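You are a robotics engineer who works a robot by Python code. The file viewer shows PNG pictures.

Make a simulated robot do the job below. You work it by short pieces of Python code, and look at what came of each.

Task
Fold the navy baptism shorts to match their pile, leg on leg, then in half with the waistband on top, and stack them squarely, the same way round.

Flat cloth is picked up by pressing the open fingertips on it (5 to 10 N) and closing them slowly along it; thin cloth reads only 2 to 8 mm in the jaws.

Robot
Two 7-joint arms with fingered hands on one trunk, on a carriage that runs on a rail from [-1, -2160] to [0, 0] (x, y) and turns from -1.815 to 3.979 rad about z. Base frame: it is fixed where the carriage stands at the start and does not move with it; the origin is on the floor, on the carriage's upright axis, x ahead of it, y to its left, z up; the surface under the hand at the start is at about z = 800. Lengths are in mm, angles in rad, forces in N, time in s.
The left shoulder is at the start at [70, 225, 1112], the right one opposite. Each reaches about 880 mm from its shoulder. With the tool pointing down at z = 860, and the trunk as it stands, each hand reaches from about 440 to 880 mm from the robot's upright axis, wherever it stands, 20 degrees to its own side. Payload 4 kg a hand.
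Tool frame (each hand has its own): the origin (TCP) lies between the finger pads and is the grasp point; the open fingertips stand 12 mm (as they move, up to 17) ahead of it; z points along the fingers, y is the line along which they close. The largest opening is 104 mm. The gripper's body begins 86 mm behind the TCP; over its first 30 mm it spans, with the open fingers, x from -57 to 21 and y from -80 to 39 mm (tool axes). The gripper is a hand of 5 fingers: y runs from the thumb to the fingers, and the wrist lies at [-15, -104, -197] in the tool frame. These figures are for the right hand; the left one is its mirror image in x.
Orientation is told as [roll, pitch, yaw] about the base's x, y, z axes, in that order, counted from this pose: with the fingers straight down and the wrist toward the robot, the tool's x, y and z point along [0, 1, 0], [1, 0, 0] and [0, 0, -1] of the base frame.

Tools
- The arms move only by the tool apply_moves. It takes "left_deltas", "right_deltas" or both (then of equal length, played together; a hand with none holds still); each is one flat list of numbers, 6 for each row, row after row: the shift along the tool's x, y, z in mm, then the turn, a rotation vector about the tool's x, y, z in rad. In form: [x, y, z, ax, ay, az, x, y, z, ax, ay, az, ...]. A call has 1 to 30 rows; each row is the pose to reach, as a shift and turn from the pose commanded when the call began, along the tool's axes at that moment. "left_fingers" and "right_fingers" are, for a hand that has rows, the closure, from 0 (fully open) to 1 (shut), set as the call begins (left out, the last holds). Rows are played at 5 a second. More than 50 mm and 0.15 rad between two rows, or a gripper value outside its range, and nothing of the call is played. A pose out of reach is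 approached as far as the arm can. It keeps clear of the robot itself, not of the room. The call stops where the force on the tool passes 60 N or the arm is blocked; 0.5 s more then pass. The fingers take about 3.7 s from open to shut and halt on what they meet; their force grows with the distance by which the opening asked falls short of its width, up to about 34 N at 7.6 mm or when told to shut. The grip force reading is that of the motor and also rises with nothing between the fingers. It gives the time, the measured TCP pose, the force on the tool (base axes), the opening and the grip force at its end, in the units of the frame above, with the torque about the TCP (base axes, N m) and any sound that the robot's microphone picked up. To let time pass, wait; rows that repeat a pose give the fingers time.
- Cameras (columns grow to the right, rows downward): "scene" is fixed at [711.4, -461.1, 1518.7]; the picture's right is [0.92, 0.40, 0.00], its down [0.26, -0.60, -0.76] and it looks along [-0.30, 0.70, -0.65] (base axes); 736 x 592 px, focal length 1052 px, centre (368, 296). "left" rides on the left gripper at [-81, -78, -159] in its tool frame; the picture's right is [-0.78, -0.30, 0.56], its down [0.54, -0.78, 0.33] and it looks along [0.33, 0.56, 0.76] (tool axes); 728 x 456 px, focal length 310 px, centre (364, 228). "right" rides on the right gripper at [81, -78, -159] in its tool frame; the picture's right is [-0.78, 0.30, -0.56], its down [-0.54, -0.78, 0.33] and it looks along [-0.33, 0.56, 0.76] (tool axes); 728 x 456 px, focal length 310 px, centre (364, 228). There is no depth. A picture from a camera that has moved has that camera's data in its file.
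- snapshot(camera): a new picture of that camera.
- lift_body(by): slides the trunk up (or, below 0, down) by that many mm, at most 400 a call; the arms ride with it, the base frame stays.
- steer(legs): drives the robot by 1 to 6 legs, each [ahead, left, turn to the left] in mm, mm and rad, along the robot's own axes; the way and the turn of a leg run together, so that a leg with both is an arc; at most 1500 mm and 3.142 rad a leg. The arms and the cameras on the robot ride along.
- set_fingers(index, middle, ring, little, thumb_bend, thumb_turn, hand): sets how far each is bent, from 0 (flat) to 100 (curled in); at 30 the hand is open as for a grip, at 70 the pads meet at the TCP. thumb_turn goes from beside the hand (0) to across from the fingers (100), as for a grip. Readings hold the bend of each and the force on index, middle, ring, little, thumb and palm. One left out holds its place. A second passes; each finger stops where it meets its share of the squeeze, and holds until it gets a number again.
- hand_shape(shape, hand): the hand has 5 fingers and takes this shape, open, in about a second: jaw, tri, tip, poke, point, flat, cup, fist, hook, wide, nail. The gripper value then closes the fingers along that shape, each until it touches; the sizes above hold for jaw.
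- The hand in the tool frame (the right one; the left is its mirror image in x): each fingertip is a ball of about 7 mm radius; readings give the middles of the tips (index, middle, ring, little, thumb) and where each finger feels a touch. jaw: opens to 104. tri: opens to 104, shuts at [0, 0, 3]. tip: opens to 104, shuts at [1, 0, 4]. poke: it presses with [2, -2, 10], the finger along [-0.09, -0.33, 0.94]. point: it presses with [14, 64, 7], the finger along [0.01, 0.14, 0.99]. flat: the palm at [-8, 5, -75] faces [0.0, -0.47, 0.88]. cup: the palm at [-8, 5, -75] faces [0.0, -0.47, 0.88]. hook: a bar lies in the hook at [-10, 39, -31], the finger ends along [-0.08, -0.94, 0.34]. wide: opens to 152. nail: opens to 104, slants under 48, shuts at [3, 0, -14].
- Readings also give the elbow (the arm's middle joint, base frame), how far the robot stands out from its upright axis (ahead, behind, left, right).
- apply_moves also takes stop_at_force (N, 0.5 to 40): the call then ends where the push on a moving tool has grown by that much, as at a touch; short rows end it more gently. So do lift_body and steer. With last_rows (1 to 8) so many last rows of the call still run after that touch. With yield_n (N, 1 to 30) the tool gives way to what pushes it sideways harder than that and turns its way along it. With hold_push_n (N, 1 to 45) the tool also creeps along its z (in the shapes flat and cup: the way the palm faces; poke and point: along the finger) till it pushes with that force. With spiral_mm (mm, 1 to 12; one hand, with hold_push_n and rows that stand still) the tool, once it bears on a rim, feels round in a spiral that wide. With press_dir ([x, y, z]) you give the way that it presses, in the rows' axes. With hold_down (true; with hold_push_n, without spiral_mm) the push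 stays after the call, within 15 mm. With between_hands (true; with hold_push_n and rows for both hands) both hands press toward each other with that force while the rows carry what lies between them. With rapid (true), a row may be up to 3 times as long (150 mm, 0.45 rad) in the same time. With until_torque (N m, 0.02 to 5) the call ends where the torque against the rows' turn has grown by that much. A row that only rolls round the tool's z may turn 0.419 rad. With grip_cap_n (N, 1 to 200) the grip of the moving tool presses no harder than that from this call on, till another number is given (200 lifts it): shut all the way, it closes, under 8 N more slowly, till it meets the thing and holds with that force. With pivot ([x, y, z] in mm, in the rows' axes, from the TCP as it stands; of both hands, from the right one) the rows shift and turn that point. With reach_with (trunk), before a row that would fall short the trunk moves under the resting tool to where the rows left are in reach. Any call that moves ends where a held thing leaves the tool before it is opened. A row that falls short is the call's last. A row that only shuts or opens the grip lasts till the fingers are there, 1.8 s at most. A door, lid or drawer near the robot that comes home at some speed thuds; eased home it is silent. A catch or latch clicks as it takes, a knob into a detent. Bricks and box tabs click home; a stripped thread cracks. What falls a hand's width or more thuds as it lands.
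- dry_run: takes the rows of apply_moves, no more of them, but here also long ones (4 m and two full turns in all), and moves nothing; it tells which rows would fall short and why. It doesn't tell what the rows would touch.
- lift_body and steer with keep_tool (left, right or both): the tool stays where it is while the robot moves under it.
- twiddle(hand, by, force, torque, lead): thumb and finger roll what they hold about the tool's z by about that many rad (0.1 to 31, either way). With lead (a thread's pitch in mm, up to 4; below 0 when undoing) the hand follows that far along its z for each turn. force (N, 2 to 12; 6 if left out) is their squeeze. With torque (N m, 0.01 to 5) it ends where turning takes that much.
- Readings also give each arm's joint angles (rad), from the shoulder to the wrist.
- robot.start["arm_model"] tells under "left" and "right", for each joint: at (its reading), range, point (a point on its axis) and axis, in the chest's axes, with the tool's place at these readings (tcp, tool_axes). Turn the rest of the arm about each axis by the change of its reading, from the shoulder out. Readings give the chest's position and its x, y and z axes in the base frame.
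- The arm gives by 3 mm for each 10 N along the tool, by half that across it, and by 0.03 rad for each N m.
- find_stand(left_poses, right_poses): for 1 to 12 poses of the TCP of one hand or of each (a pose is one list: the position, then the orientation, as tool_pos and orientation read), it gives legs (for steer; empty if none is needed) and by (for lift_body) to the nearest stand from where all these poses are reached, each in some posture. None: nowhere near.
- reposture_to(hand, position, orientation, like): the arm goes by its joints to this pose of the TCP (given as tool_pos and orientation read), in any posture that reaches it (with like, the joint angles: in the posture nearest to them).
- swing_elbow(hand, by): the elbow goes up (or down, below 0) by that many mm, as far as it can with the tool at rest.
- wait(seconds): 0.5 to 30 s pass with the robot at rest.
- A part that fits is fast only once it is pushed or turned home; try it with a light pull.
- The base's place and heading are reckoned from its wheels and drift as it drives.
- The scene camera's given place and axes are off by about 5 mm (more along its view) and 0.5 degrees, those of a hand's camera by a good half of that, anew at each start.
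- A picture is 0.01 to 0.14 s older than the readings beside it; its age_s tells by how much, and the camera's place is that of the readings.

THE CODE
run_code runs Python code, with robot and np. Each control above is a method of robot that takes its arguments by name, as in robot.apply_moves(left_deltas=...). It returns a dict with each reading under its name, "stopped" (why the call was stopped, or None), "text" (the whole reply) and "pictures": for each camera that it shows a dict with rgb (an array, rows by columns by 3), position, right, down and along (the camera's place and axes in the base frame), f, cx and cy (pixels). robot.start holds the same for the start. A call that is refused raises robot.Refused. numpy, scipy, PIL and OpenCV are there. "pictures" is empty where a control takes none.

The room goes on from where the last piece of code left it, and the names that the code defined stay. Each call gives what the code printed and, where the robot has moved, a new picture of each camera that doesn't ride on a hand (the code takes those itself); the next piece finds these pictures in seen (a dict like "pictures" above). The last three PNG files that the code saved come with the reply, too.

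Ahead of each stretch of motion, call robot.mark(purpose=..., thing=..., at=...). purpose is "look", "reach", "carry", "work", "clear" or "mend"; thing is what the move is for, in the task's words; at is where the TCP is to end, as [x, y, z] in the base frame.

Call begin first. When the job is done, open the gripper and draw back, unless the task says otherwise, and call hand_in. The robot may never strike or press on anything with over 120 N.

Request:
begin()

```text
The code runs in /workdir/runs/start0.
clock: 0.0
left_tool_pos: [569.8, 256.7, 1121.0]
left_orientation: [0.002, 0.0, 0.002]
left_contact_force: [0.0, 0.0, 0.0]
left_moment: [0.0, 0.0, 0.0]
left_opening: 103.6
left_grasp_force: 0.0
left_shape: jaw
left_bend: [30.0, 30.0, 30.0, 30.0, 30.0, 97.0]
left_finger forces: [0.1, 0.0, 0.0, 0.0, 0.1, 0.0]
left_fingertips: [[-5.7, 57.9, 3.1], [10.9, 60.1, 4.6], [28.0, 60.1, 0.4], [43.3, 57.3, -19.0], [-0.6, -59.5, 1.7]]
left_joint angles: [1.651, 0.888, -1.03, 1.775, 1.244, -1.717, 0.766]
left_elbow: [296.0, 478.0, 1141.0]
right_tool_pos: [580.0, -234.4, 1053.4]
right_orientation: [0.0, 0.0, 0.0]
right_contact_force: [0.0, 0.0, 0.0]
right_moment: [0.0, 0.0, 0.0]
right_opening: 103.6
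right_grasp_force: 0.2
right_shape: jaw
right_bend: [30.0, 30.0, 30.0, 30.0, 30.0, 97.0]
right_finger forces: [0.0, 0.0, 0.0, 0.0, 0.0, 0.0]
right_fingertips: [[6.3, 59.3, 3.0], [-10.9, 58.9, 3.9], [-27.9, 58.6, 0.3], [-42.9, 57.4, -19.5], [-0.5, -59.8, 2.2]]
right_joint angles: [1.342, 0.799, -0.822, 1.85, -2.108, 1.752, -2.367]
right_elbow: [314.0, -459.0, 1069.0]
trunk travel left (down, up): [-607.0, 333.0]
robot x, y, heading: [-1.0, 2.4, -0.002]
stands out: [660.0, 230.0, 560.0, 2380.0]
chest position: [0.0, -0.1, 1112.3]
chest axes: [[1.0, 0.0, 0.0], [0.0, 1.0, 0.0], [0.0, 0.0, 1.0]]
at 0 s; pictures: scene
```

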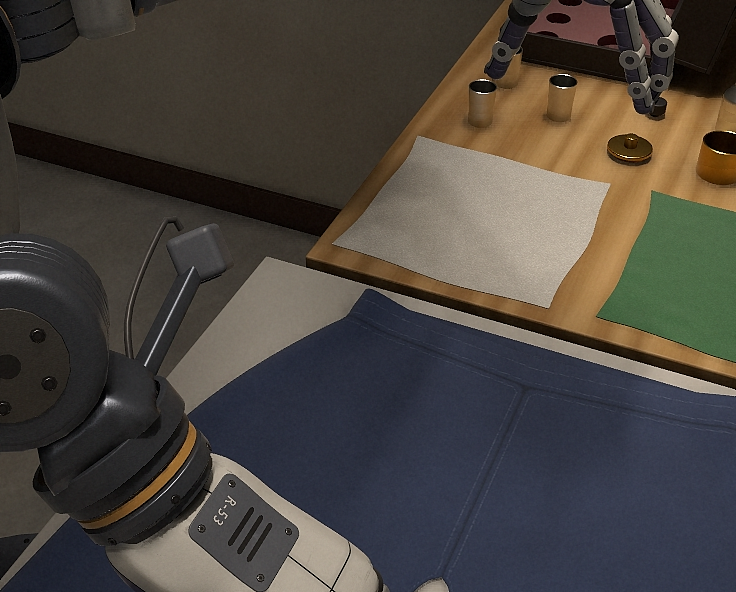

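```python
from PIL import Image
import json
print(robot.start.keys())
print(robot.start['text'])
print(robot.start['arm_model'])
def save(p,name,scale=1):
    im=Image.fromarray(p['rgb'])
    if scale!=1: im=im.resize((int(im.width*scale),int(im.height*scale)),Image.LANCZOS)
    im.save(name)
S0={}
for c in ['left','right','scene']:
    r=robot.snapshot(camera=c)
    S0[c]=r['pictures'][c]
    save(S0[c],f's0_{c}.png',2)
    print({k:v for k,v in S0[c].items() if k!='rgb'})
```

```text
dict_keys(['stopped', 'text', 'clock', 'left_tool_pos', 'left_orientation', 'left_contact_force', 'left_moment', 'left_opening', 'left_grasp_force', 'left_shape', 'left_bend', 'left_finger forces', 'left_fingertips', 'left_joint angles', 'left_elbow', 'right_tool_pos', 'right_orientation', 'right_contact_force', 'right_moment', 'right_opening', 'right_grasp_force', 'right_shape', 'right_bend', 'right_finger forces', 'right_fingertips', 'right_joint angles', 'right_elbow', 'trunk travel left (down, up)', 'robot x, y, heading', 'stands out', 'chest position', 'chest axes', 'pictures', 'arm_model'])
clock: 0.0
left_tool_pos: [569.8, 256.7, 1121.0]
left_orientation: [0.002, 0.0, 0.002]
left_contact_force: [0.0, 0.0, 0.0]
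left_moment: [0.0, 0.0, 0.0]
left_opening: 103.6
left_grasp_force: 0.0
left_shape: jaw
left_bend: [30.0, 30.0, 30.0, 30.0, 30.0, 97.0]
left_finger forces: [0.1, 0.0, 0.0, 0.0, 0.1, 0.0]
left_fingertips: [[-5.7, 57.9, 3.1], [10.9, 60.1, 4.6], [28.0, 60.1, 0.4], [43.3, 57.3, -19.0], [-0.6, -59.5, 1.7]]
left_joint angles: [1.651, 0.888, -1.03, 1.775, 1.244, -1.717, 0.766]
left_elbow: [296.0, 478.0, 1141.0]
right_tool_pos: [580.0, -234.4, 1053.4]
right_orientation: [0.0, 0.0, 0.0]
right_contact_force: [0.0, 0.0, 0.0]
right_moment: [0.0, 0.0, 0.0]
right_opening: 103.6
right_grasp_force: 0.2
right_shape: jaw
right_bend: [30.0, 30.0, 30.0, 30.0, 30.0, 97.0]
right_finger forces: [0.0, 0.0, 0.0, 0.0, 0.0, 0.0]
right_fingertips: [[6.3, 59.3, 3.0], [-10.9, 58.9, 3.9], [-27.9, 58.6, 0.3], [-42.9, 57.4, -19.5], [-0.5, -59.8, 2.2]]
right_joint angles: [1.342, 0.799, -0.822, 1.85, -2.108, 1.752, -2.367]
right_elbow: [314.0, -459.0, 1069.0]
trunk travel left (down, up): [-607.0, 333.0]
robot x, y, heading: [-1.0, 2.4, -0.002]
stands out: [660.0, 230.0, 560.0, 2380.0]
chest position: [0.0, -0.1, 1112.3]
chest axes: [[1.0, 0.0, 0.0], [0.0, 1.0, 0.0], [0.0, 0.0, 1.0]]
{'left': {'at': [1.65056, 0.88785, -1.02957, 1.77413, 1.24459, -1.71758, 0.7662], 'range': [[-1.15192, 2.96706], [-0.40143, 2.56563], [-2.56563, 2.56563], [0.03491, 2.51327], [-2.86234, 2.86234], [-2.00713, 2.00713], [-3.00197, 3.00197]], 'point': [[70.0, 155.0, 0.0], [70.0, 225.0, 0.0], [134.1, 304.1, 5.1], [296.3, 477.9, 28.4], [360.5, 420.7, 87.5], [465.3, 271.3, 206.0], [498.4, 271.4, 162.1]], 'axis': [[0.0, -1.0, 0.0], [-0.0797, 0.0, 0.9968], [-0.629, -0.7757, -0.0503], [0.4667, -0.3251, -0.8225], [-0.4819, 0.6864, -0.5447], [-0.553, -0.7204, -0.4186], [-0.6019, -0.002, 0.7986]], 'slides': [False, False, False, False, False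, False, False], 'tcp': [569.8, 256.7, 8.7], 'tool_axes': [[-0.0011, 1.0, 0.0017], [1.0, 0.0011, 0.0001], [0.0001, 0.0017, -1.0]]}, 'right': {'at': [1.34198, 0.80006, -0.8217, 1.8504, -2.10853, 1.75179, -2.36649], 'range': [[-1.15192, 2.96706], [-0.40143, 2.56563], [-2.56563, 2.56563], [0.03491, 2.51327], [-2.86234, 2.86234], [-2.00713, 2.00713], [-3.00197, 3.00197]], 'point': [[70.0, -155.0, 0.0], [70.0, -225.0, 0.0], [139.2, -298.2, -16.1], [314.0, -458.7, -42.8], [377.1, -399.2, 15.1], [475.7, -249.4, 138.4], [508.7, -249.3, 94.5]], 'axis': [[0.0, -1.0, 0.0], [-0.2267, 0.0, -0.974], [0.6786, -0.7173, -0.158], [-0.3097, -0.4744, 0.824], [0.4529, 0.6884, 0.5665], [-0.5595, 0.7142, -0.4206], [0.6013, 0.0005, -0.799]], 'slides': [False, False, False, False, False, False, False], 'tcp': [580.0, -234.3, -58.9], 'tool_axes': [[-0.0005, 1.0, 0.0002], [1.0, 0.0005, -0.0006], [-0.0006, 0.0002, -1.0]]}}
{'position': array([ 491.3,  175.4, 1280.4]), 'right': array([-0.2937, -0.7756, -0.5588]), 'down': array([-0.7778,  0.5337, -0.332 ]), 'along': array([ 0.5557,  0.3372, -0.7599]), 'f': 310.1, 'cx': 364.0, 'cy': 228.0, 'age_s': 0.029}
{'position': array([ 500.2, -153.5, 1212.5]), 'right': array([ 0.2975, -0.776 ,  0.5561]), 'down': array([-0.7759, -0.536 , -0.3327]), 'along': array([ 0.5563, -0.3325, -0.7616]), 'f': 310.1, 'cx': 364.0, 'cy': 228.0, 'age_s': 0.029}
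{'position': array([ 711.4, -461.1, 1518.7]), 'right': array([0.9178, 0.397 , 0.    ]), 'down': array([ 0.2585, -0.5977, -0.7589]), 'along': array([-0.3013,  0.6965, -0.6512]), 'f': 1051.7, 'cx': 368.0, 'cy': 296.0, 'age_s': 0.083}
at 0 s; pictures: s0_left.png, s0_right.png, s0_scene.png
```

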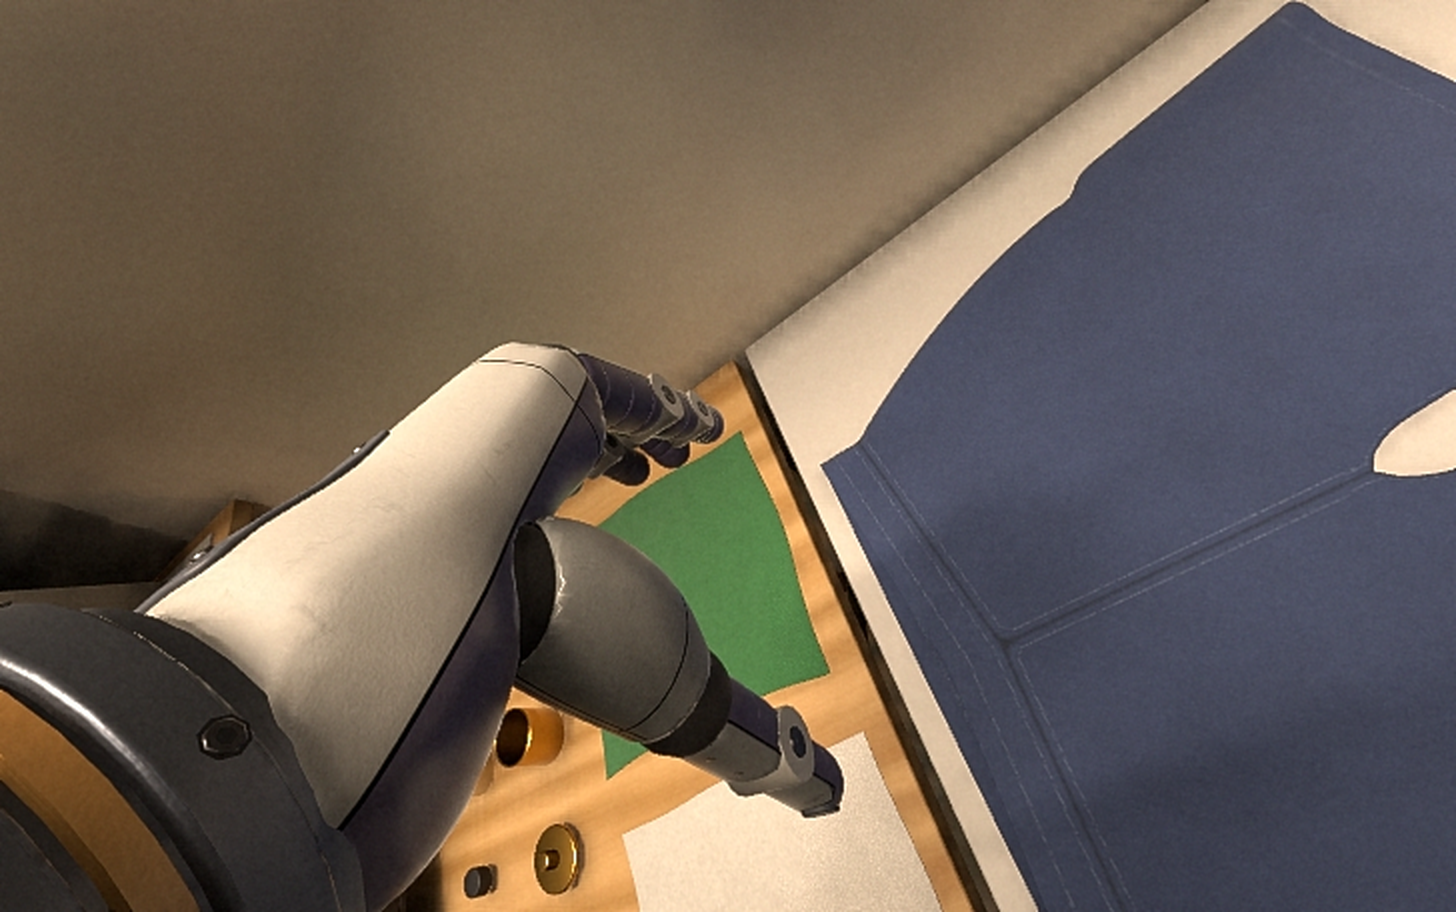

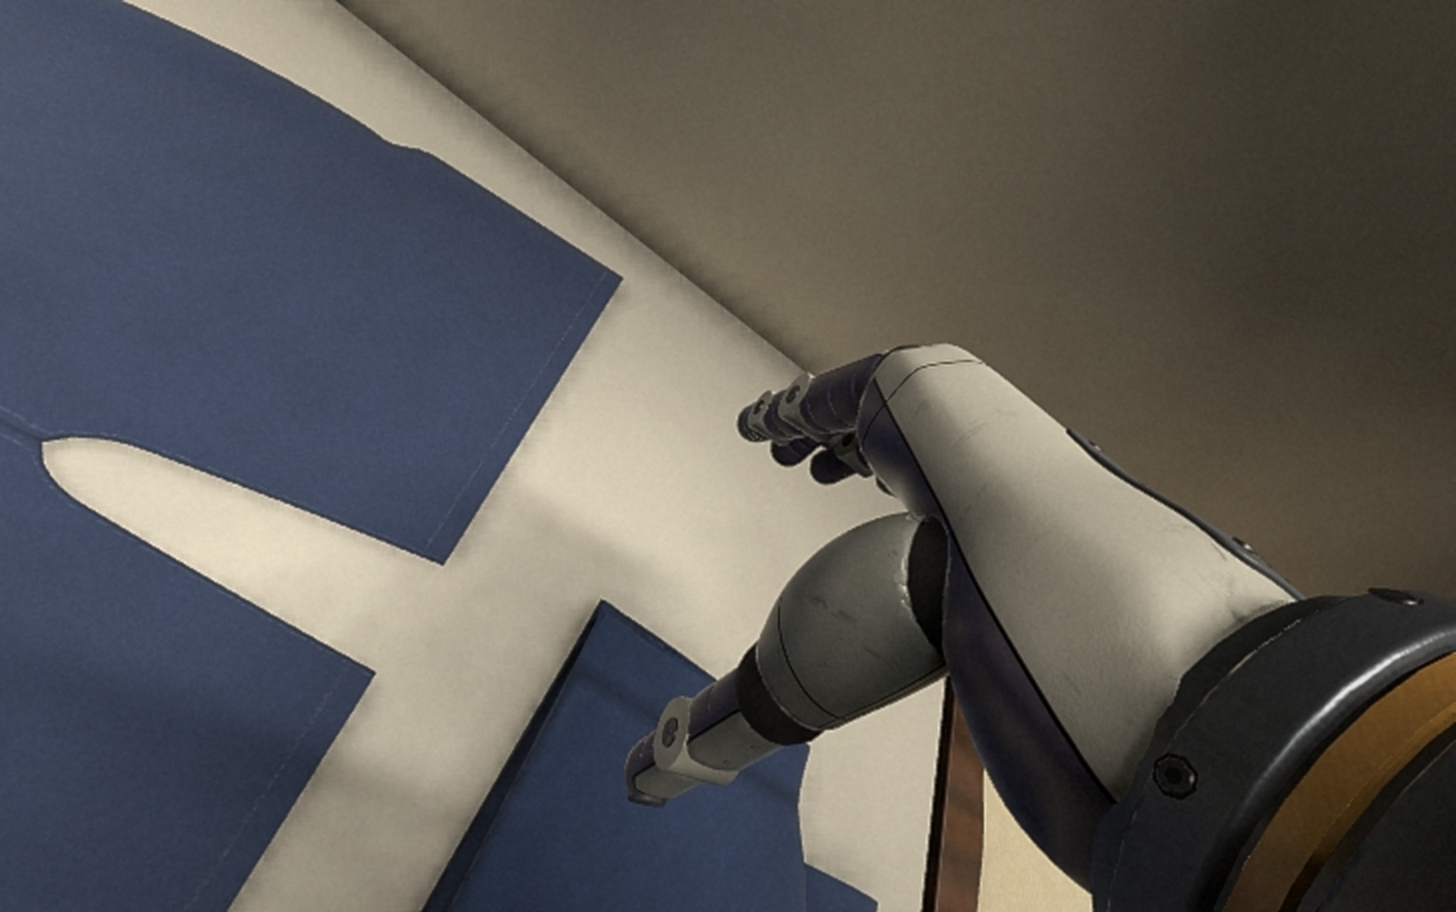

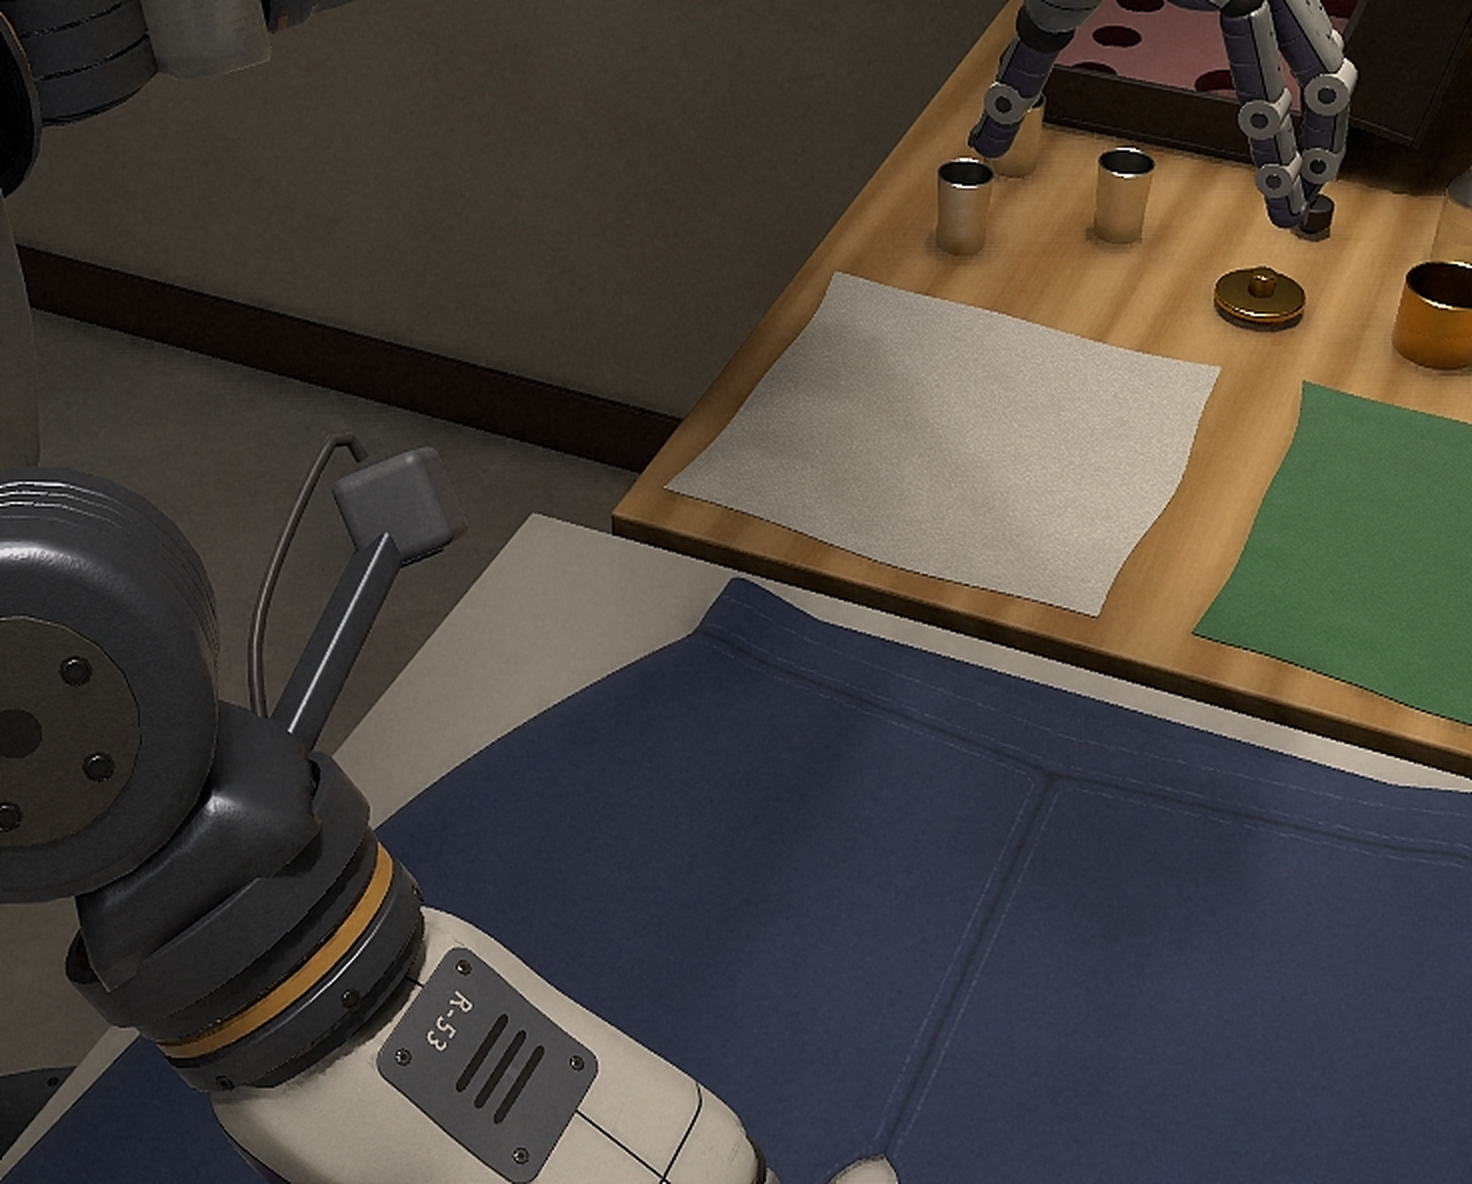

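```python
import cv2
from PIL import ImageDraw
def proj(p,P):
    P=np.asarray(P,float); d=P-p['position']
    z=d@p['along']
    return np.stack([p['cx']+p['f']*(d@p['right'])/z, p['cy']+p['f']*(d@p['down'])/z],-1), z
def ray(p,u,v):
    return p['along']+p['right']*(u-p['cx'])/p['f']+p['down']*(v-p['cy'])/p['f']
def bp(p,u,v,z=800):
    d=ray(p,u,v); t=(z-p['position'][2])/d[2]
    return p['position']+t*d
def tri(obs):
    A=np.zeros((3,3));b=np.zeros(3)
    for p,u,v in obs:
        d=ray(p,u,v);d/=np.linalg.norm(d);M=np.eye(3)-np.outer(d,d);A+=M;b+=M@p['position']
    X=np.linalg.solve(A,b)
    return X,[np.round(proj(p,X)[0]-[u,v],1) for p,u,v in obs]
def ortho(p,z=800,xr=(150,1050),yr=(-800,500),s=1.0,grid=100,gain=1.0):
    # up = +x, left = +y
    xs=np.arange(xr[1],xr[0],-1/s); ys=np.arange(yr[1],yr[0],-1/s)
    Y,X=np.meshgrid(ys,xs)
    uv,zz=proj(p,np.stack([X,Y,np.full_like(X,z)],-1))
    uv[zz<=1]=-10
    im=cv2.remap(p['rgb'],uv[...,0].astype(np.float32),uv[...,1].astype(np.float32),cv2.INTER_CUBIC)
    im=np.clip(im.astype(float)*gain,0,255).astype(np.uint8)
    im=Image.fromarray(im); d=ImageDraw.Draw(im,'RGBA')
    if grid:
        for x in range(int(np.ceil(xr[0]/grid)*grid),xr[1],grid):
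            r=(xr[1]-x)*s; d.line([(0,r),(im.width,r)],fill=(255,255,0,70)); d.text((2,r-11),str(x),fill=(255,255,0,255))
        for y in range(int(np.ceil(yr[0]/grid)*grid),yr[1],grid):
            c=(yr[1]-y)*s; d.line([(c,0),(c,im.height)],fill=(255,255,0,70)); d.text((c+2,2),str(y),fill=(255,255,0,255))
    return im
for c in S0: ortho(S0[c]).save(f'o0_{c}.png')
print(tri([(S0['left'],1374/2,468/2),(S0['right'],42/2,443/2),(S0['scene'],885/2,1156/2)]))
print(tri([(S0['left'],1008/2,641/2),(S0['scene'],1047/2,777/2)]))
```

```text
(array([573.21514318,  10.5320746 , 801.48666067]), [array([2.5, 0.4]), array([-3.4, -1.6]), array([1.4, 2.8])])
(array([571.17022604, 237.03987299, 806.40900102]), [array([1.1, 0.9]), array([ 1.8, -0.3])])
at 0 s; pictures: o0_left.png, o0_right.png, o0_scene.png
```

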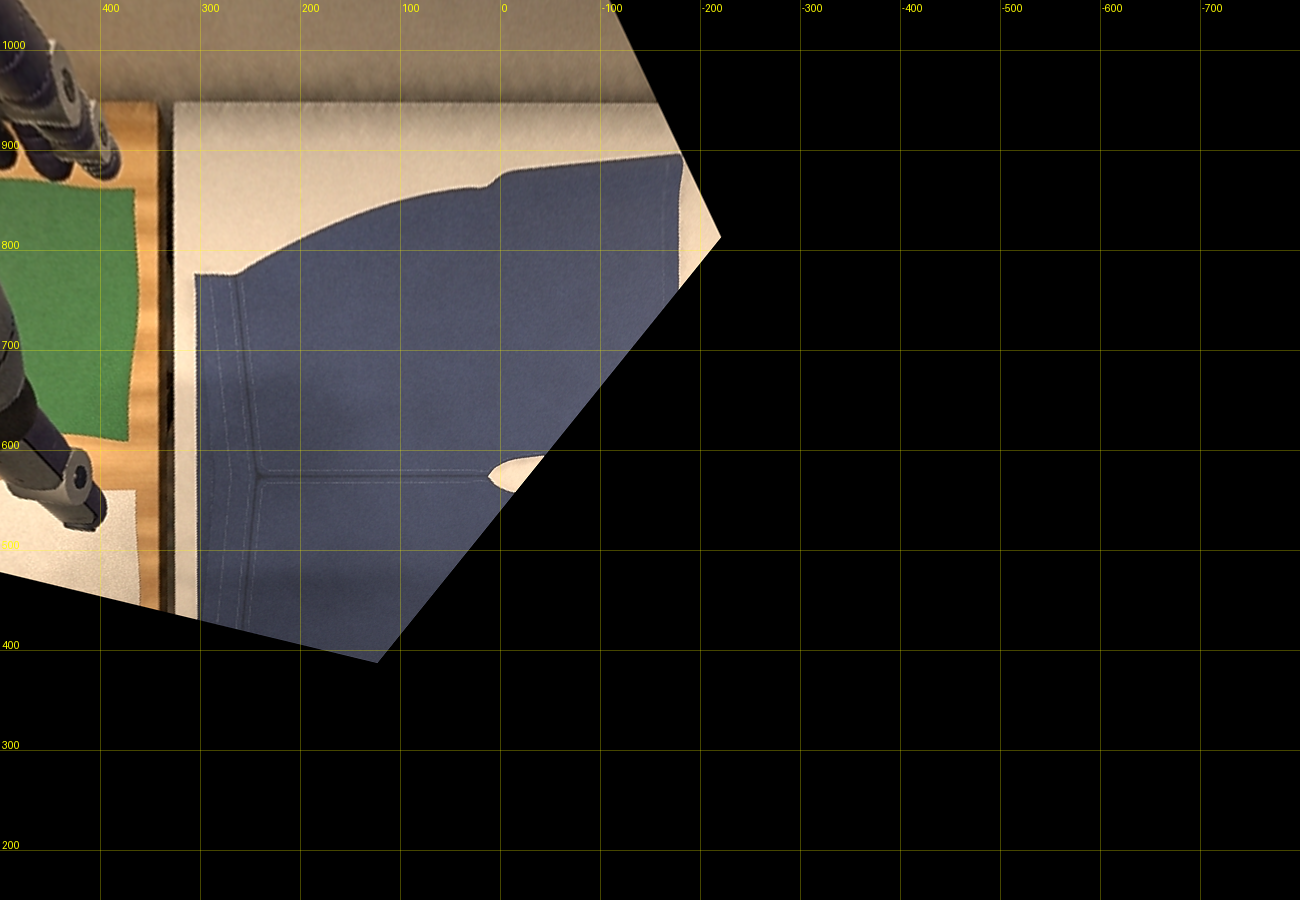

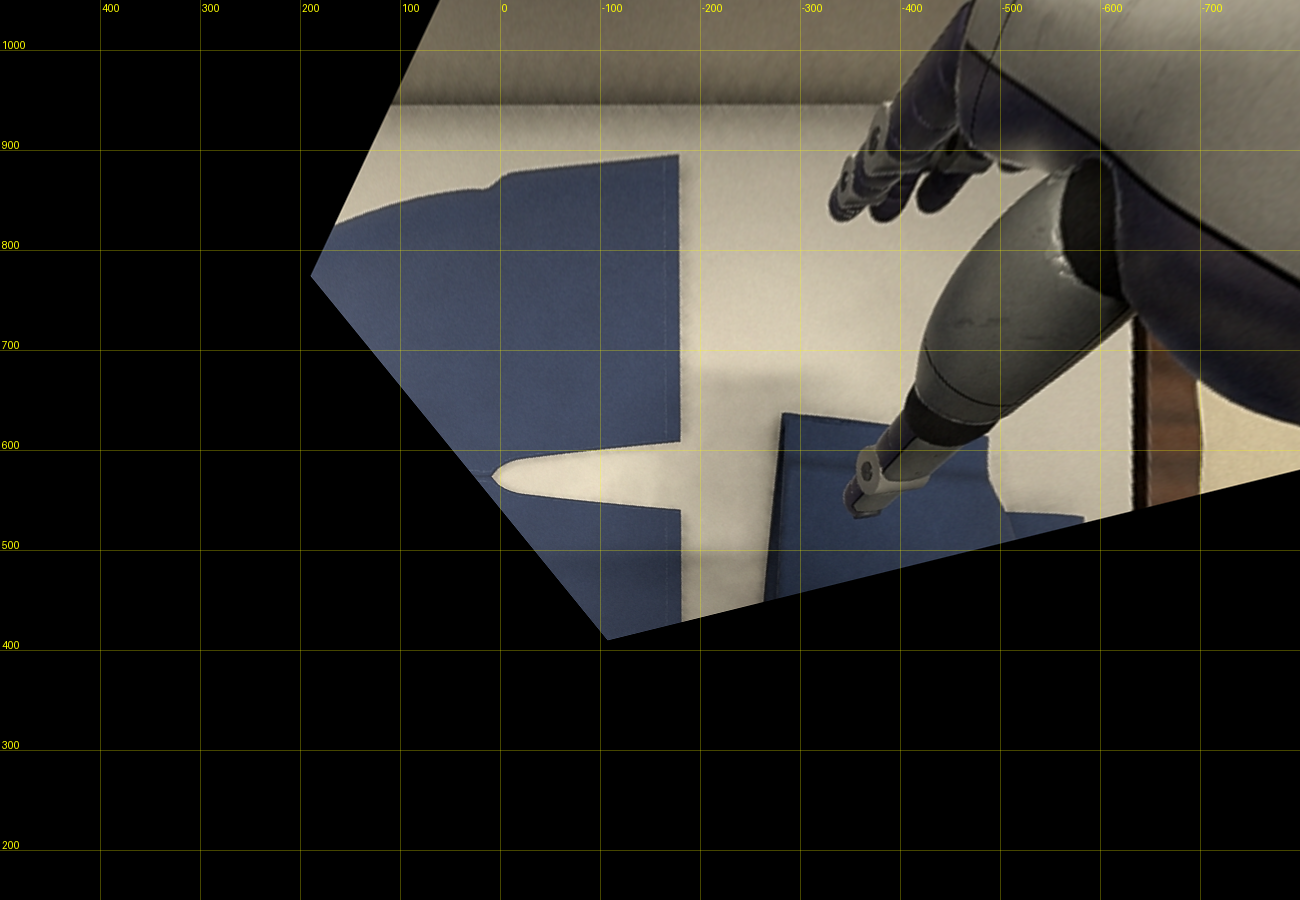

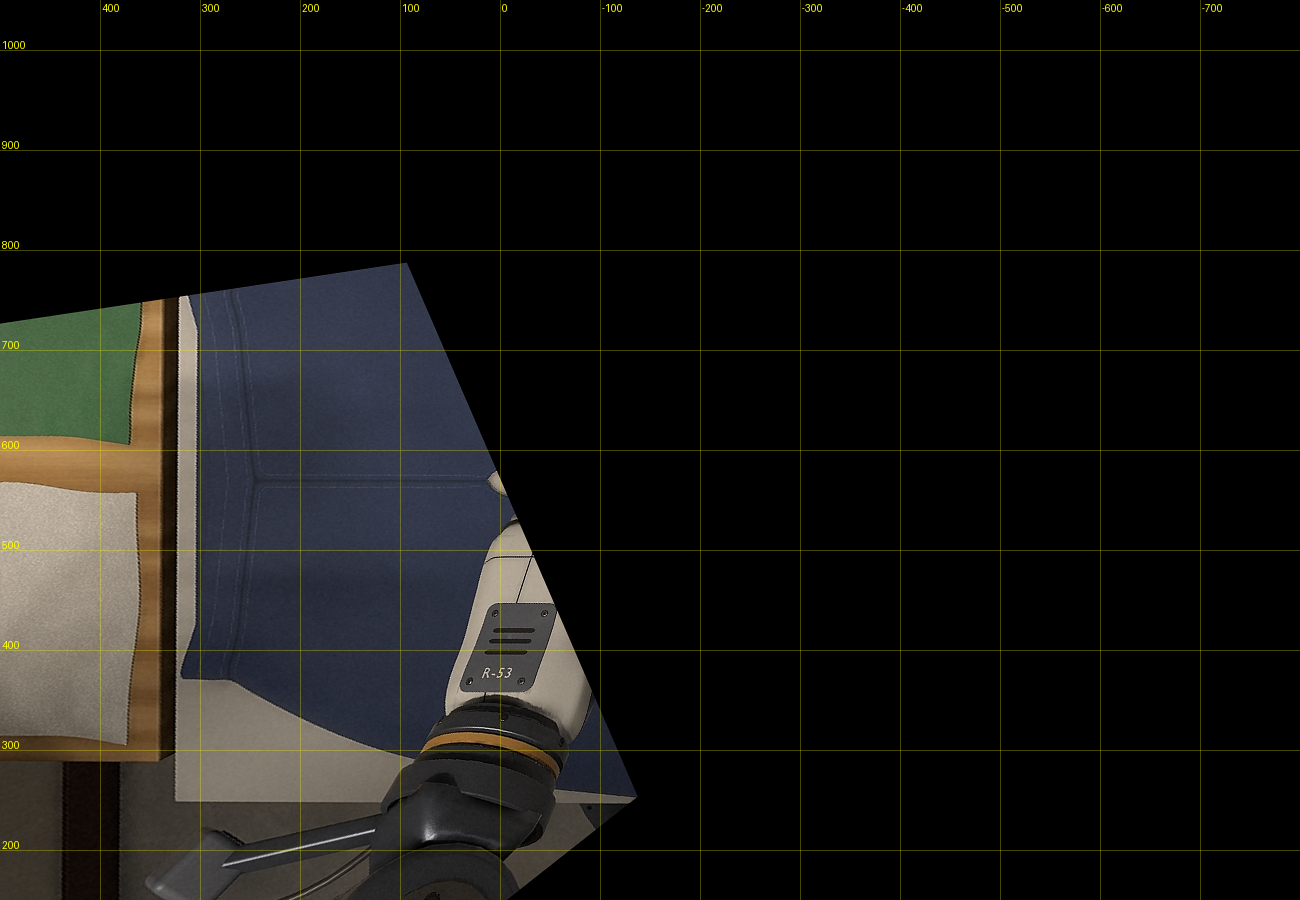

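```python
def crop(p,box,s=4,gamma=0.7):
    a=(255*(p['rgb']/255.)**gamma).astype(np.uint8)
    im=Image.fromarray(a).crop(box); return im.resize((im.width*s,im.height*s),Image.BICUBIC)
crop(S0['right'],(190,280,500,456),4,0.55).save('c1.png')
crop(S0['scene'],(300,260,736,440),3,0.55).save('c2.png')
crop(S0['left'],(390,0,728,260),4,0.7).save('c3.png')
import inspect
print([m for m in dir(robot) if not m.startswith('_')])
```

```text
['Refused', 'start']
at 0 s; pictures: c1.png, c2.png, c3.png
```

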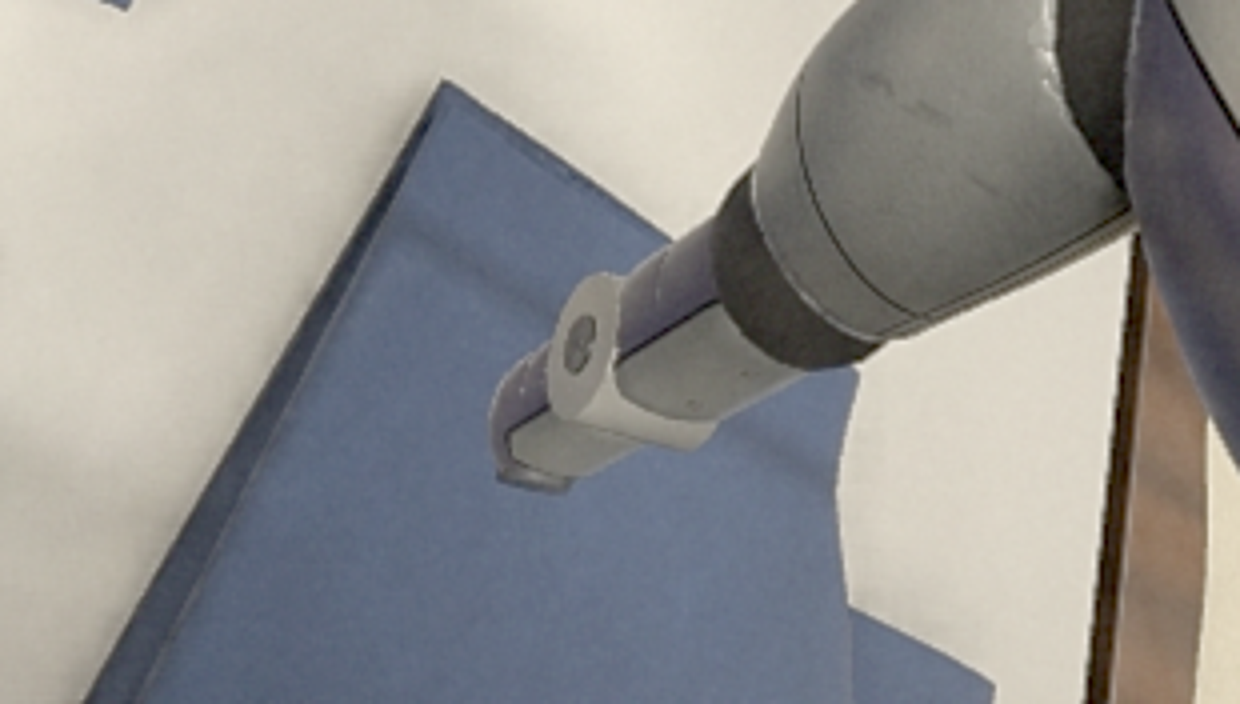

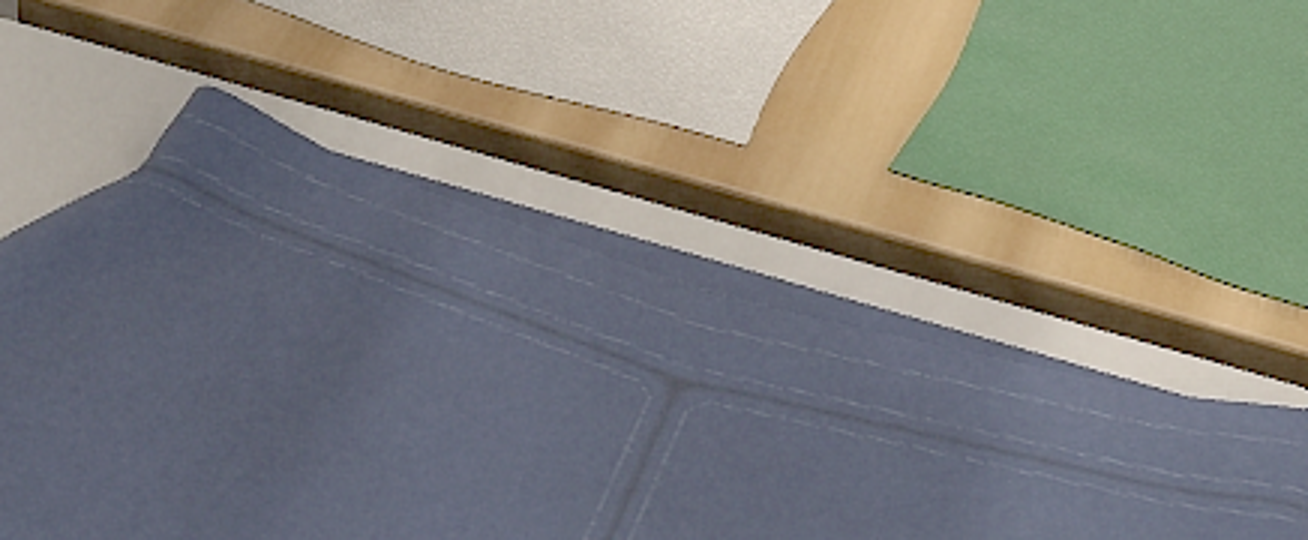

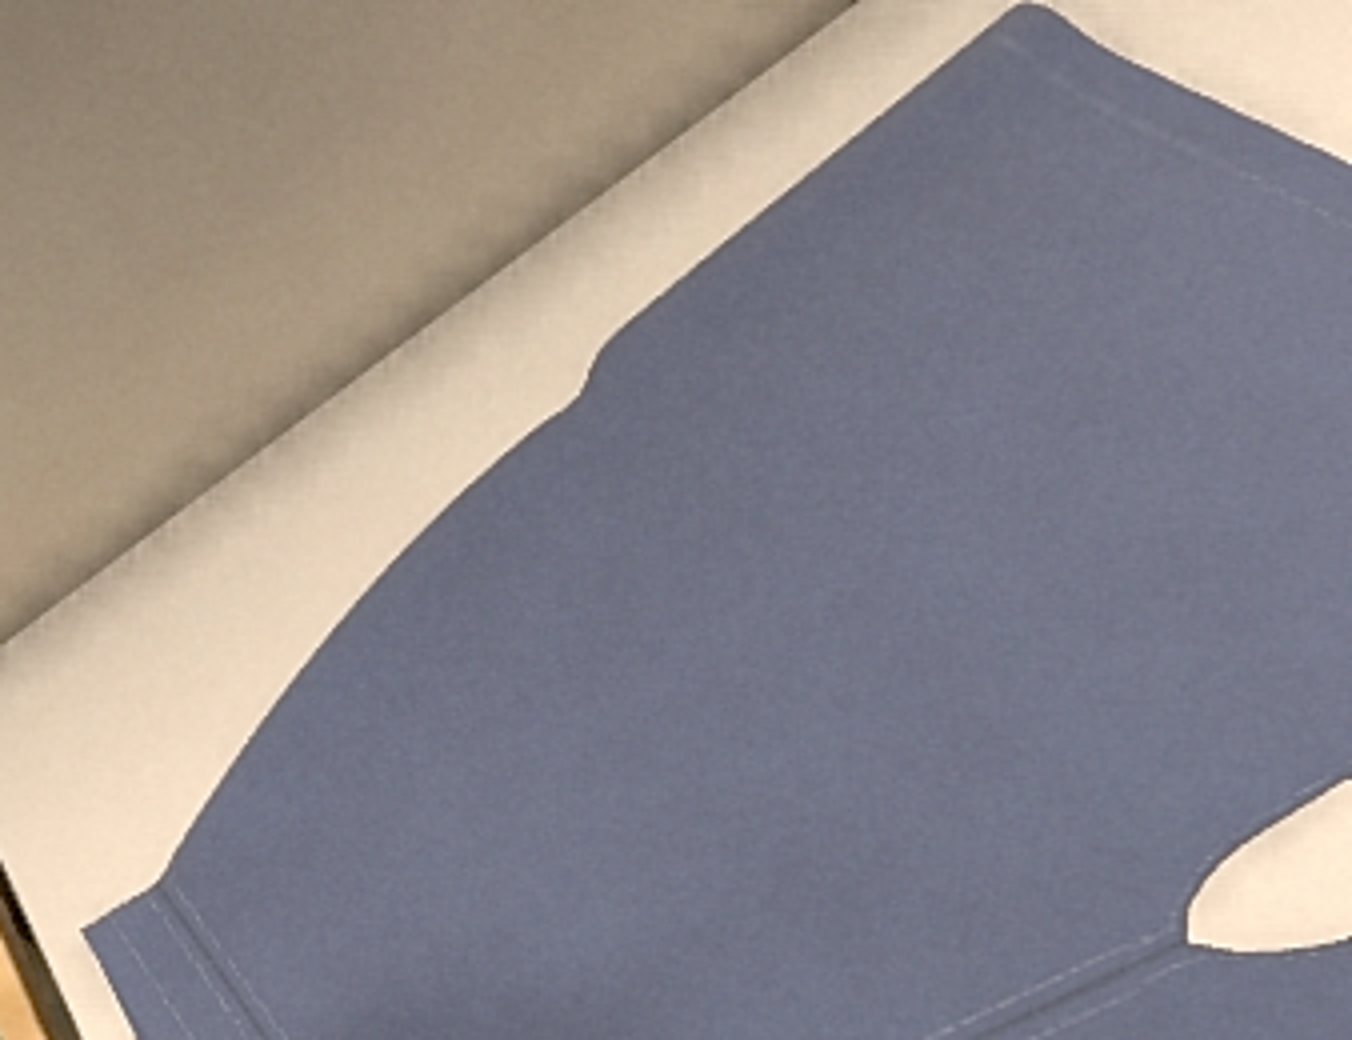

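```python
from scipy.spatial.transform import Rotation as Rot, Slerp
from scipy.optimize import least_squares
R0=np.array([[0,1,0],[1,0,0],[0,0,-1.]]).T
def RM(o): return Rot.from_euler('xyz',o).as_matrix()@R0
def EU(R): return Rot.from_matrix(R@R0.T).as_euler('xyz')
AM=robot.start['arm_model']
def rod(a,t):
    K=np.array([[0,-a[2],a[1]],[a[2],0,-a[0]],[-a[1],a[0],0]])
    return np.eye(3)+np.sin(t)*K+(1-np.cos(t))*K@K
AMn={h:dict(at=np.array(m['at']),pt=np.array(m['point']),ax=np.array([np.array(a)/np.linalg.norm(a) for a in m['axis']]),tcp=np.array(m['tcp']),R=np.array(m['tool_axes']).T,rng=np.array(m['range'])) for h,m in AM.items()}
def fk(h,q):
    m=AMn[h]; R=np.eye(3); t=np.zeros(3); pts=[]
    for i in range(7):
        pts.append(R@m['pt'][i]+t)
        Ri=rod(m['ax'][i],q[i]-m['at'][i]); ti=m['pt'][i]-Ri@m['pt'][i]
        t=R@ti+t; R=R@Ri
    return R@m['tcp']+t, R@m['R'], pts
def ik(h,P,R,chest=(0,0,1112.3),head=0,q0=None):
    m=AMn[h]; C=rod(np.array([0,0,1.]),head)
    Pc=C.T@(np.array(P)-chest); Rc=C.T@R
    q0=m['at'] if q0 is None else q0
    lo=m['rng'][:,0]+0.04; hi=m['rng'][:,1]-0.04
    q0=np.clip(q0,lo+1e-4,hi-1e-4)
    def f(q):
        p,r,_=fk(h,q)
        return np.r_[p-Pc,200*Rot.from_matrix(r@Rc.T).as_rotvec(),0.5*(q-q0)]
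    s=least_squares(f,q0,bounds=(lo,hi),max_nfev=60)
    p,r,pts=fk(h,s.x)
    return s.x,np.linalg.norm(s.fun[:6]),C@pts[3]+chest
for z in [1010,1112,1200,1280]:
  for h,P,o in [('right',(870,-160,812),(0,0,0)),('right',(870,-160,812),(0,-0.2,0)),('right',(870,-160,812),(0,-0.35,0)),('right',(870,-160,812),(0,-0.5,1.57)),('right',(275,-160,820),(0,0,0)),('right',(275,-160,820),(0,0,0.8)),('right',(275,-160,820),(0,0,1.57)),('left',(765,285,812),(0,0,0)),('left',(380,285,820),(0,0,0))]:
    q,e,el=ik(h,P,RM(o),(0,0,z)); print(z,h,P,o,'err %.1f'%e,np.round(q,2),np.round(el))
print(robot.find_stand(left_poses=[[765,285,812,0,0,0]],right_poses=[[870,-160,812,0,0,0]]))
print(robot.find_stand(right_poses=[[870,-160,812,0,0,0]]))
print(robot.find_stand(left_poses=[[380,285,820,0,0,0]],right_poses=[[275,-160,820,0,0,0]]))
```

```text
1010 right (870, -160, 812) (0, 0, 0) err 26.1 [ 1.53 -0.02 -1.21  0.12 -2.04  0.85 -2.96] [ 410. -201. 1005.]
1010 right (870, -160, 812) (0, -0.2, 0) err 0.1 [ 1.48  0.   -1.01  0.19 -2.31  0.75 -2.91] [ 410. -209.  991.]
1010 right (870, -160, 812) (0, -0.35, 0) err 0.0 [ 1.35  0.2  -1.08  0.65 -2.53  0.75 -2.58] [ 400. -276.  944.]
1010 right (870, -160, 812) (0, -0.5, 1.57) err 111.3 [ 1.52  0.18 -2.46  0.12 -2.67 -1.2  -1.82] [ 406. -273.  978.]
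1010 right (275, -160, 820) (0, 0, 0) err 95.9 [ 1.97  0.67 -1.79  2.47 -1.64  1.58 -1.36] [ 328. -421. 1115.]
1010 right (275, -160, 820) (0, 0, 0.8) err 73.7 [ 1.72  1.31 -1.66  2.47 -1.45  1.03 -2.84] [ 177. -548. 1024.]
1010 right (275, -160, 820) (0, 0, 1.57) err 70.9 [ 0.76  0.6  -0.41  2.47 -1.44  1.97 -2.96] [ 281. -410.  816.]
1010 left (765, 285, 812) (0, 0, 0) err 0.0 [ 1.39  0.59 -1.19  1.02  1.04 -1.13  0.42] [359. 399. 964.]
1010 left (380, 285, 820) (0, 0, 0) err 24.8 [ 1.15  1.51 -1.07  2.47  1.17 -1.29  0.99] [ 108.  563. 1003.]
1112 right (870, -160, 812) (0, 0, 0) err 33.2 [ 1.39 -0.01 -1.3   0.12 -2.    0.68 -2.93] [ 405. -201. 1055.]
1112 right (870, -160, 812) (0, -0.2, 0) err 9.3 [ 1.34 -0.03 -0.92  0.12 -2.43  0.55 -2.9 ] [ 403. -200. 1045.]
1112 right (870, -160, 812) (0, -0.35, 0) err 0.0 [ 1.25  0.11 -1.12  0.42 -2.56  0.51 -2.56] [ 395. -243. 1013.]
1112 right (870, -160, 812) (0, -0.5, 1.57) err 122.4 [ 1.39  0.17 -2.32  0.12 -2.79 -1.1  -1.93] [ 399. -268. 1037.]
1112 right (275, -160, 820) (0, 0, 0) err 87.1 [ 1.69  0.48 -2.14  2.47 -2.2   1.56 -1.03] [ 378. -368. 1139.]
1112 right (275, -160, 820) (0, 0, 0.8) err 59.7 [ 1.27  1.36 -1.76  2.47 -2.02  0.7  -2.8 ] [ 156. -553. 1081.]
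1112 right (275, -160, 820) (0, 0, 1.57) err 48.3 [ 1.97  0.88 -2.53  2.47 -2.05  0.43 -2.96] [ 283. -481. 1185.]
1112 left (765, 285, 812) (0, 0, 0) err 0.0 [ 1.24  0.57 -1.22  0.96  0.99 -0.95  0.43] [ 354.  391. 1023.]
1112 left (380, 285, 820) (0, 0, 0) err 13.0 [ 0.84  1.49 -1.23  2.47  0.65 -1.07  1.2 ] [ 109.  562. 1086.]
1200 right (870, -160, 812) (0, 0, 0) err 49.6 [ 1.25 -0.01 -1.23  0.12 -2.13  0.52 -2.87] [ 395. -201. 1100.]
1200 right (870, -160, 812) (0, -0.2, 0) err 29.2 [ 1.19 -0.03 -0.81  0.12 -2.63  0.38 -2.82] [ 391. -200. 1088.]
1200 right (870, -160, 812) (0, -0.35, 0) err 17.1 [ 1.18 -0.02 -1.18  0.12 -2.54  0.24 -2.56] [ 387. -200. 1078.]
1200 right (870, -160, 812) (0, -0.5, 1.57) err 139.4 [ 1.28  0.16 -2.28  0.12 -2.8  -1.   -2.04] [ 390. -263. 1090.]
1200 right (275, -160, 820) (0, 0, 0) err 40.4 [ 1.47  0.39 -2.53  2.47 -2.82  1.63 -0.69] [ 386. -343. 1153.]
1200 right (275, -160, 820) (0, 0, 0.8) err 18.3 [ 0.68  1.28 -1.56  2.47 -2.82  0.72 -2.4 ] [ 143. -545. 1110.]
1200 right (275, -160, 820) (0, 0, 1.57) err 18.3 [ 1.68  1.02 -2.53  2.41 -2.43  0.38 -2.96] [ 259. -508. 1204.]
1200 left (765, 285, 812) (0, 0, 0) err 0.0 [ 1.14  0.48 -1.24  0.79  0.98 -0.77  0.39] [ 354.  366. 1076.]
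1200 left (380, 285, 820) (0, 0, 0) err 0.0 [ 0.84  1.39 -1.56  2.37  0.24 -1.    1.44] [ 131.  556. 1146.]
1280 right (870, -160, 812) (0, 0, 0) err 73.6 [ 1.13 -0.02 -1.03  0.12 -2.42  0.39 -2.81] [ 381. -202. 1143.]
1280 right (870, -160, 812) (0, -0.2, 0) err 57.2 [ 1.09 -0.02 -0.94  0.12 -2.71  0.24 -2.62] [ 376. -201. 1132.]
1280 right (870, -160, 812) (0, -0.35, 0) err 48.8 [ 1.09 -0.01 -1.6   0.12 -2.82  0.14 -1.85] [ 371. -201. 1123.]
1280 right (870, -160, 812) (0, -0.5, 1.57) err 160.8 [ 1.18  0.14 -2.27  0.12 -2.78 -0.9  -2.13] [ 379. -258. 1140.]
1280 right (275, -160, 820) (0, 0, 0) err 37.3 [ 1.35  0.37 -2.53  2.35 -2.82  1.59 -0.7 ] [ 380. -337. 1195.]
1280 right (275, -160, 820) (0, 0, 0.8) err 0.0 [-0.26  0.99 -0.69  2.32 -2.82  0.78 -2.87] [  34. -502. 1086.]
1280 right (275, -160, 820) (0, 0, 1.57) err 2.4 [ 1.47  0.93 -2.53  2.17 -2.53  0.19 -2.96] [ 281. -490. 1243.]
1280 left (765, 285, 812) (0, 0, 0) err 0.0 [ 1.07  0.3  -1.2   0.42  1.09 -0.57  0.16] [ 363.  309. 1127.]
1280 left (380, 285, 820) (0, 0, 0) err 0.0 [ 0.63  1.26 -1.53  2.18  0.03 -0.92  1.54] [ 144.  542. 1181.]
{'stopped': None, 'text': 'legs: None\nby: None', 'legs': None, 'by': None, 'pictures': {}}
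{'stopped': None, 'text': 'legs: [[0.0, -75.4, 0.0], [0.0, 0.0, 1.047]]\nby: -100.0', 'legs': [[0.0, -75.4, 0.0], [0.0, 0.0, 1.047]], 'by': -100.0, 'pictures': {}}
{'stopped': None, 'text': 'legs: []\nby: 200.0', 'legs': [], 'by': 200.0, 'pictures': {}}
at 0 s; pictures: scene
```

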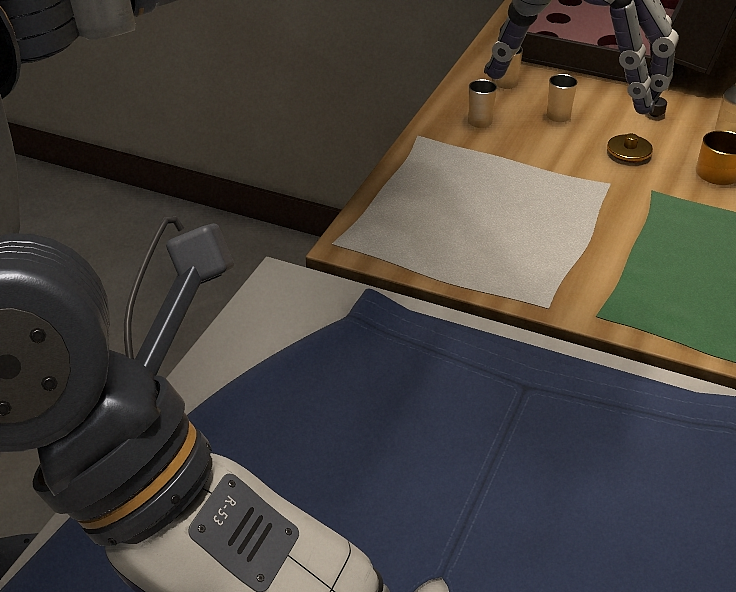

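```python
from scipy.interpolate import CubicSpline, PchipInterpolator
LAST=dict(robot.start)
CMD={h:(np.array(LAST[h+'_tool_pos'],float),RM(LAST[h+'_orientation'])) for h in ('left','right')}
def meas(h,r=None):
    r=r or LAST
    return np.array(r[h+'_tool_pos'],float),RM(r[h+'_orientation'])
def upd(r):
    for k,v in r.items():
        if k not in('pictures','text'): LAST[k]=v
    return r
def sync(*hs):
    for h in hs or ('left','right'): CMD[h]=meas(h)
def show(r,hs=('left','right'),full=False):
    print('stopped:',r.get('stopped'),'| clock',r.get('clock'),'| chest',r.get('chest position'),r.get('robot x, y, heading'))
    for h in hs:
        print(' ',h,r[h+'_tool_pos'],r[h+'_orientation'],'F',r[h+'_contact_force'],'open',r[h+'_opening'],'grip',r[h+'_grasp_force'],'ff',r[h+'_finger forces'])
        print('     q',r[h+'_joint angles'],'elbow',r[h+'_elbow'])
        if full: print('     tips',r[h+'_fingertips'],'bend',r[h+'_bend'])
    known=('clock','left_','right_','trunk travel','robot x','stands out','chest ')
    for l in r['text'].split('\n'):
        if not l.startswith(known) or ('touch' in l): print('  >>',l)
def rows_of(h,poses):
    P0,R0_=CMD[h]; out=[]
    for P,R in poses:
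        out+=list(R0_.T@(np.array(P)-P0))+list(Rot.from_matrix(R0_.T@R).as_rotvec())
    return [float(x) for x in out]
def ease(n,k=0.3):
    t=np.linspace(0,1,2001); v=np.minimum(1,np.minimum(t,1-t)/k+0.15); s=np.cumsum(v); s=(s-s[0])/(s[-1]-s[0])
    return np.interp(np.arange(1,n+1)/n,t,s)
def path(h,wps,n,k=0.3,start=None):
    # wps: list of (pos, euler or matrix); smooth curve from the commanded pose
    P0,Rs=start or CMD[h]
    Ps=[P0]+[np.array(w[0],float) for w in wps]
    Rl=[Rs]+[RM(w[1]) if np.size(w[1])==3 else w[1] for w in wps]
    d=[0]+[max(np.linalg.norm(Ps[i+1]-Ps[i]),300*Rot.from_matrix(Rl[i].T@Rl[i+1]).magnitude(),1e-3) for i in range(len(wps))]
    u=np.cumsum(d); u/=u[-1]
    f=PchipInterpolator(u,np.array(Ps)); sl=Slerp(u,Rot.from_matrix(np.array(Rl)))
    s=np.clip(ease(n,k),0,1)
    return [(f(x),sl(x).as_matrix()) for x in s]
def maxstep(h,poses):
    a=[CMD[h]]+list(poses)
    return max(np.linalg.norm(a[i+1][0]-a[i][0]) for i in range(len(poses))), max(Rot.from_matrix(a[i][1].T@a[i+1][1]).magnitude() for i in range(len(poses)))
def dry(left=None,right=None):
    kw={}
    if left: kw['left_deltas']=rows_of('left',left)
    if right: kw['right_deltas']=rows_of('right',right)
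    return robot.dry_run(**kw)['text']
def play(left=None,right=None,quiet=False,**kw):
    if left: kw['left_deltas']=rows_of('left',left)
    if right: kw['right_deltas']=rows_of('right',right)
    r=upd(robot.apply_moves(**kw))
    for h,ps in(('left',left),('right',right)):
        if ps:
            CMD[h]=ps[-1]
            if r['stopped'] or kw.get('hold_push_n') or np.linalg.norm(meas(h)[0]-ps[-1][0])>4: sync(h)
    if not quiet: show(r,[h for h,ps in(('left',left),('right',right)) if ps])
    return r
def snap(*cs):
    return {c:robot.snapshot(camera=c)['pictures'][c] for c in cs}
pl=path('left',[((700,290,1010),(0,0,0))],10)
pr=path('right',[((440,-470,1090),(0,0,0))],10)
print(maxstep('left',pl),maxstep('right',pr))
t=dry(pl,pr); print(t)
```

```text
(np.float64(22.253958603256045), 0.0003611141894727255) (np.float64(35.30039725447293), 0.0)
every row is in reach
left fingertips at the last pose, as now bent (base frame): [[758.0, 284.0, 1007.0], [759.0, 301.0, 1006.0], [760.0, 318.0, 1010.0], [757.0, 333.0, 1029.0], [641.0, 290.0, 1008.0]]
right fingertips at the last pose, as now bent (base frame): [[498.0, -464.0, 1087.0], [499.0, -481.0, 1086.0], [499.0, -498.0, 1090.0], [497.0, -513.0, 1109.0], [381.0, -470.0, 1088.0]]
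at 0 s; pictures: scene
```

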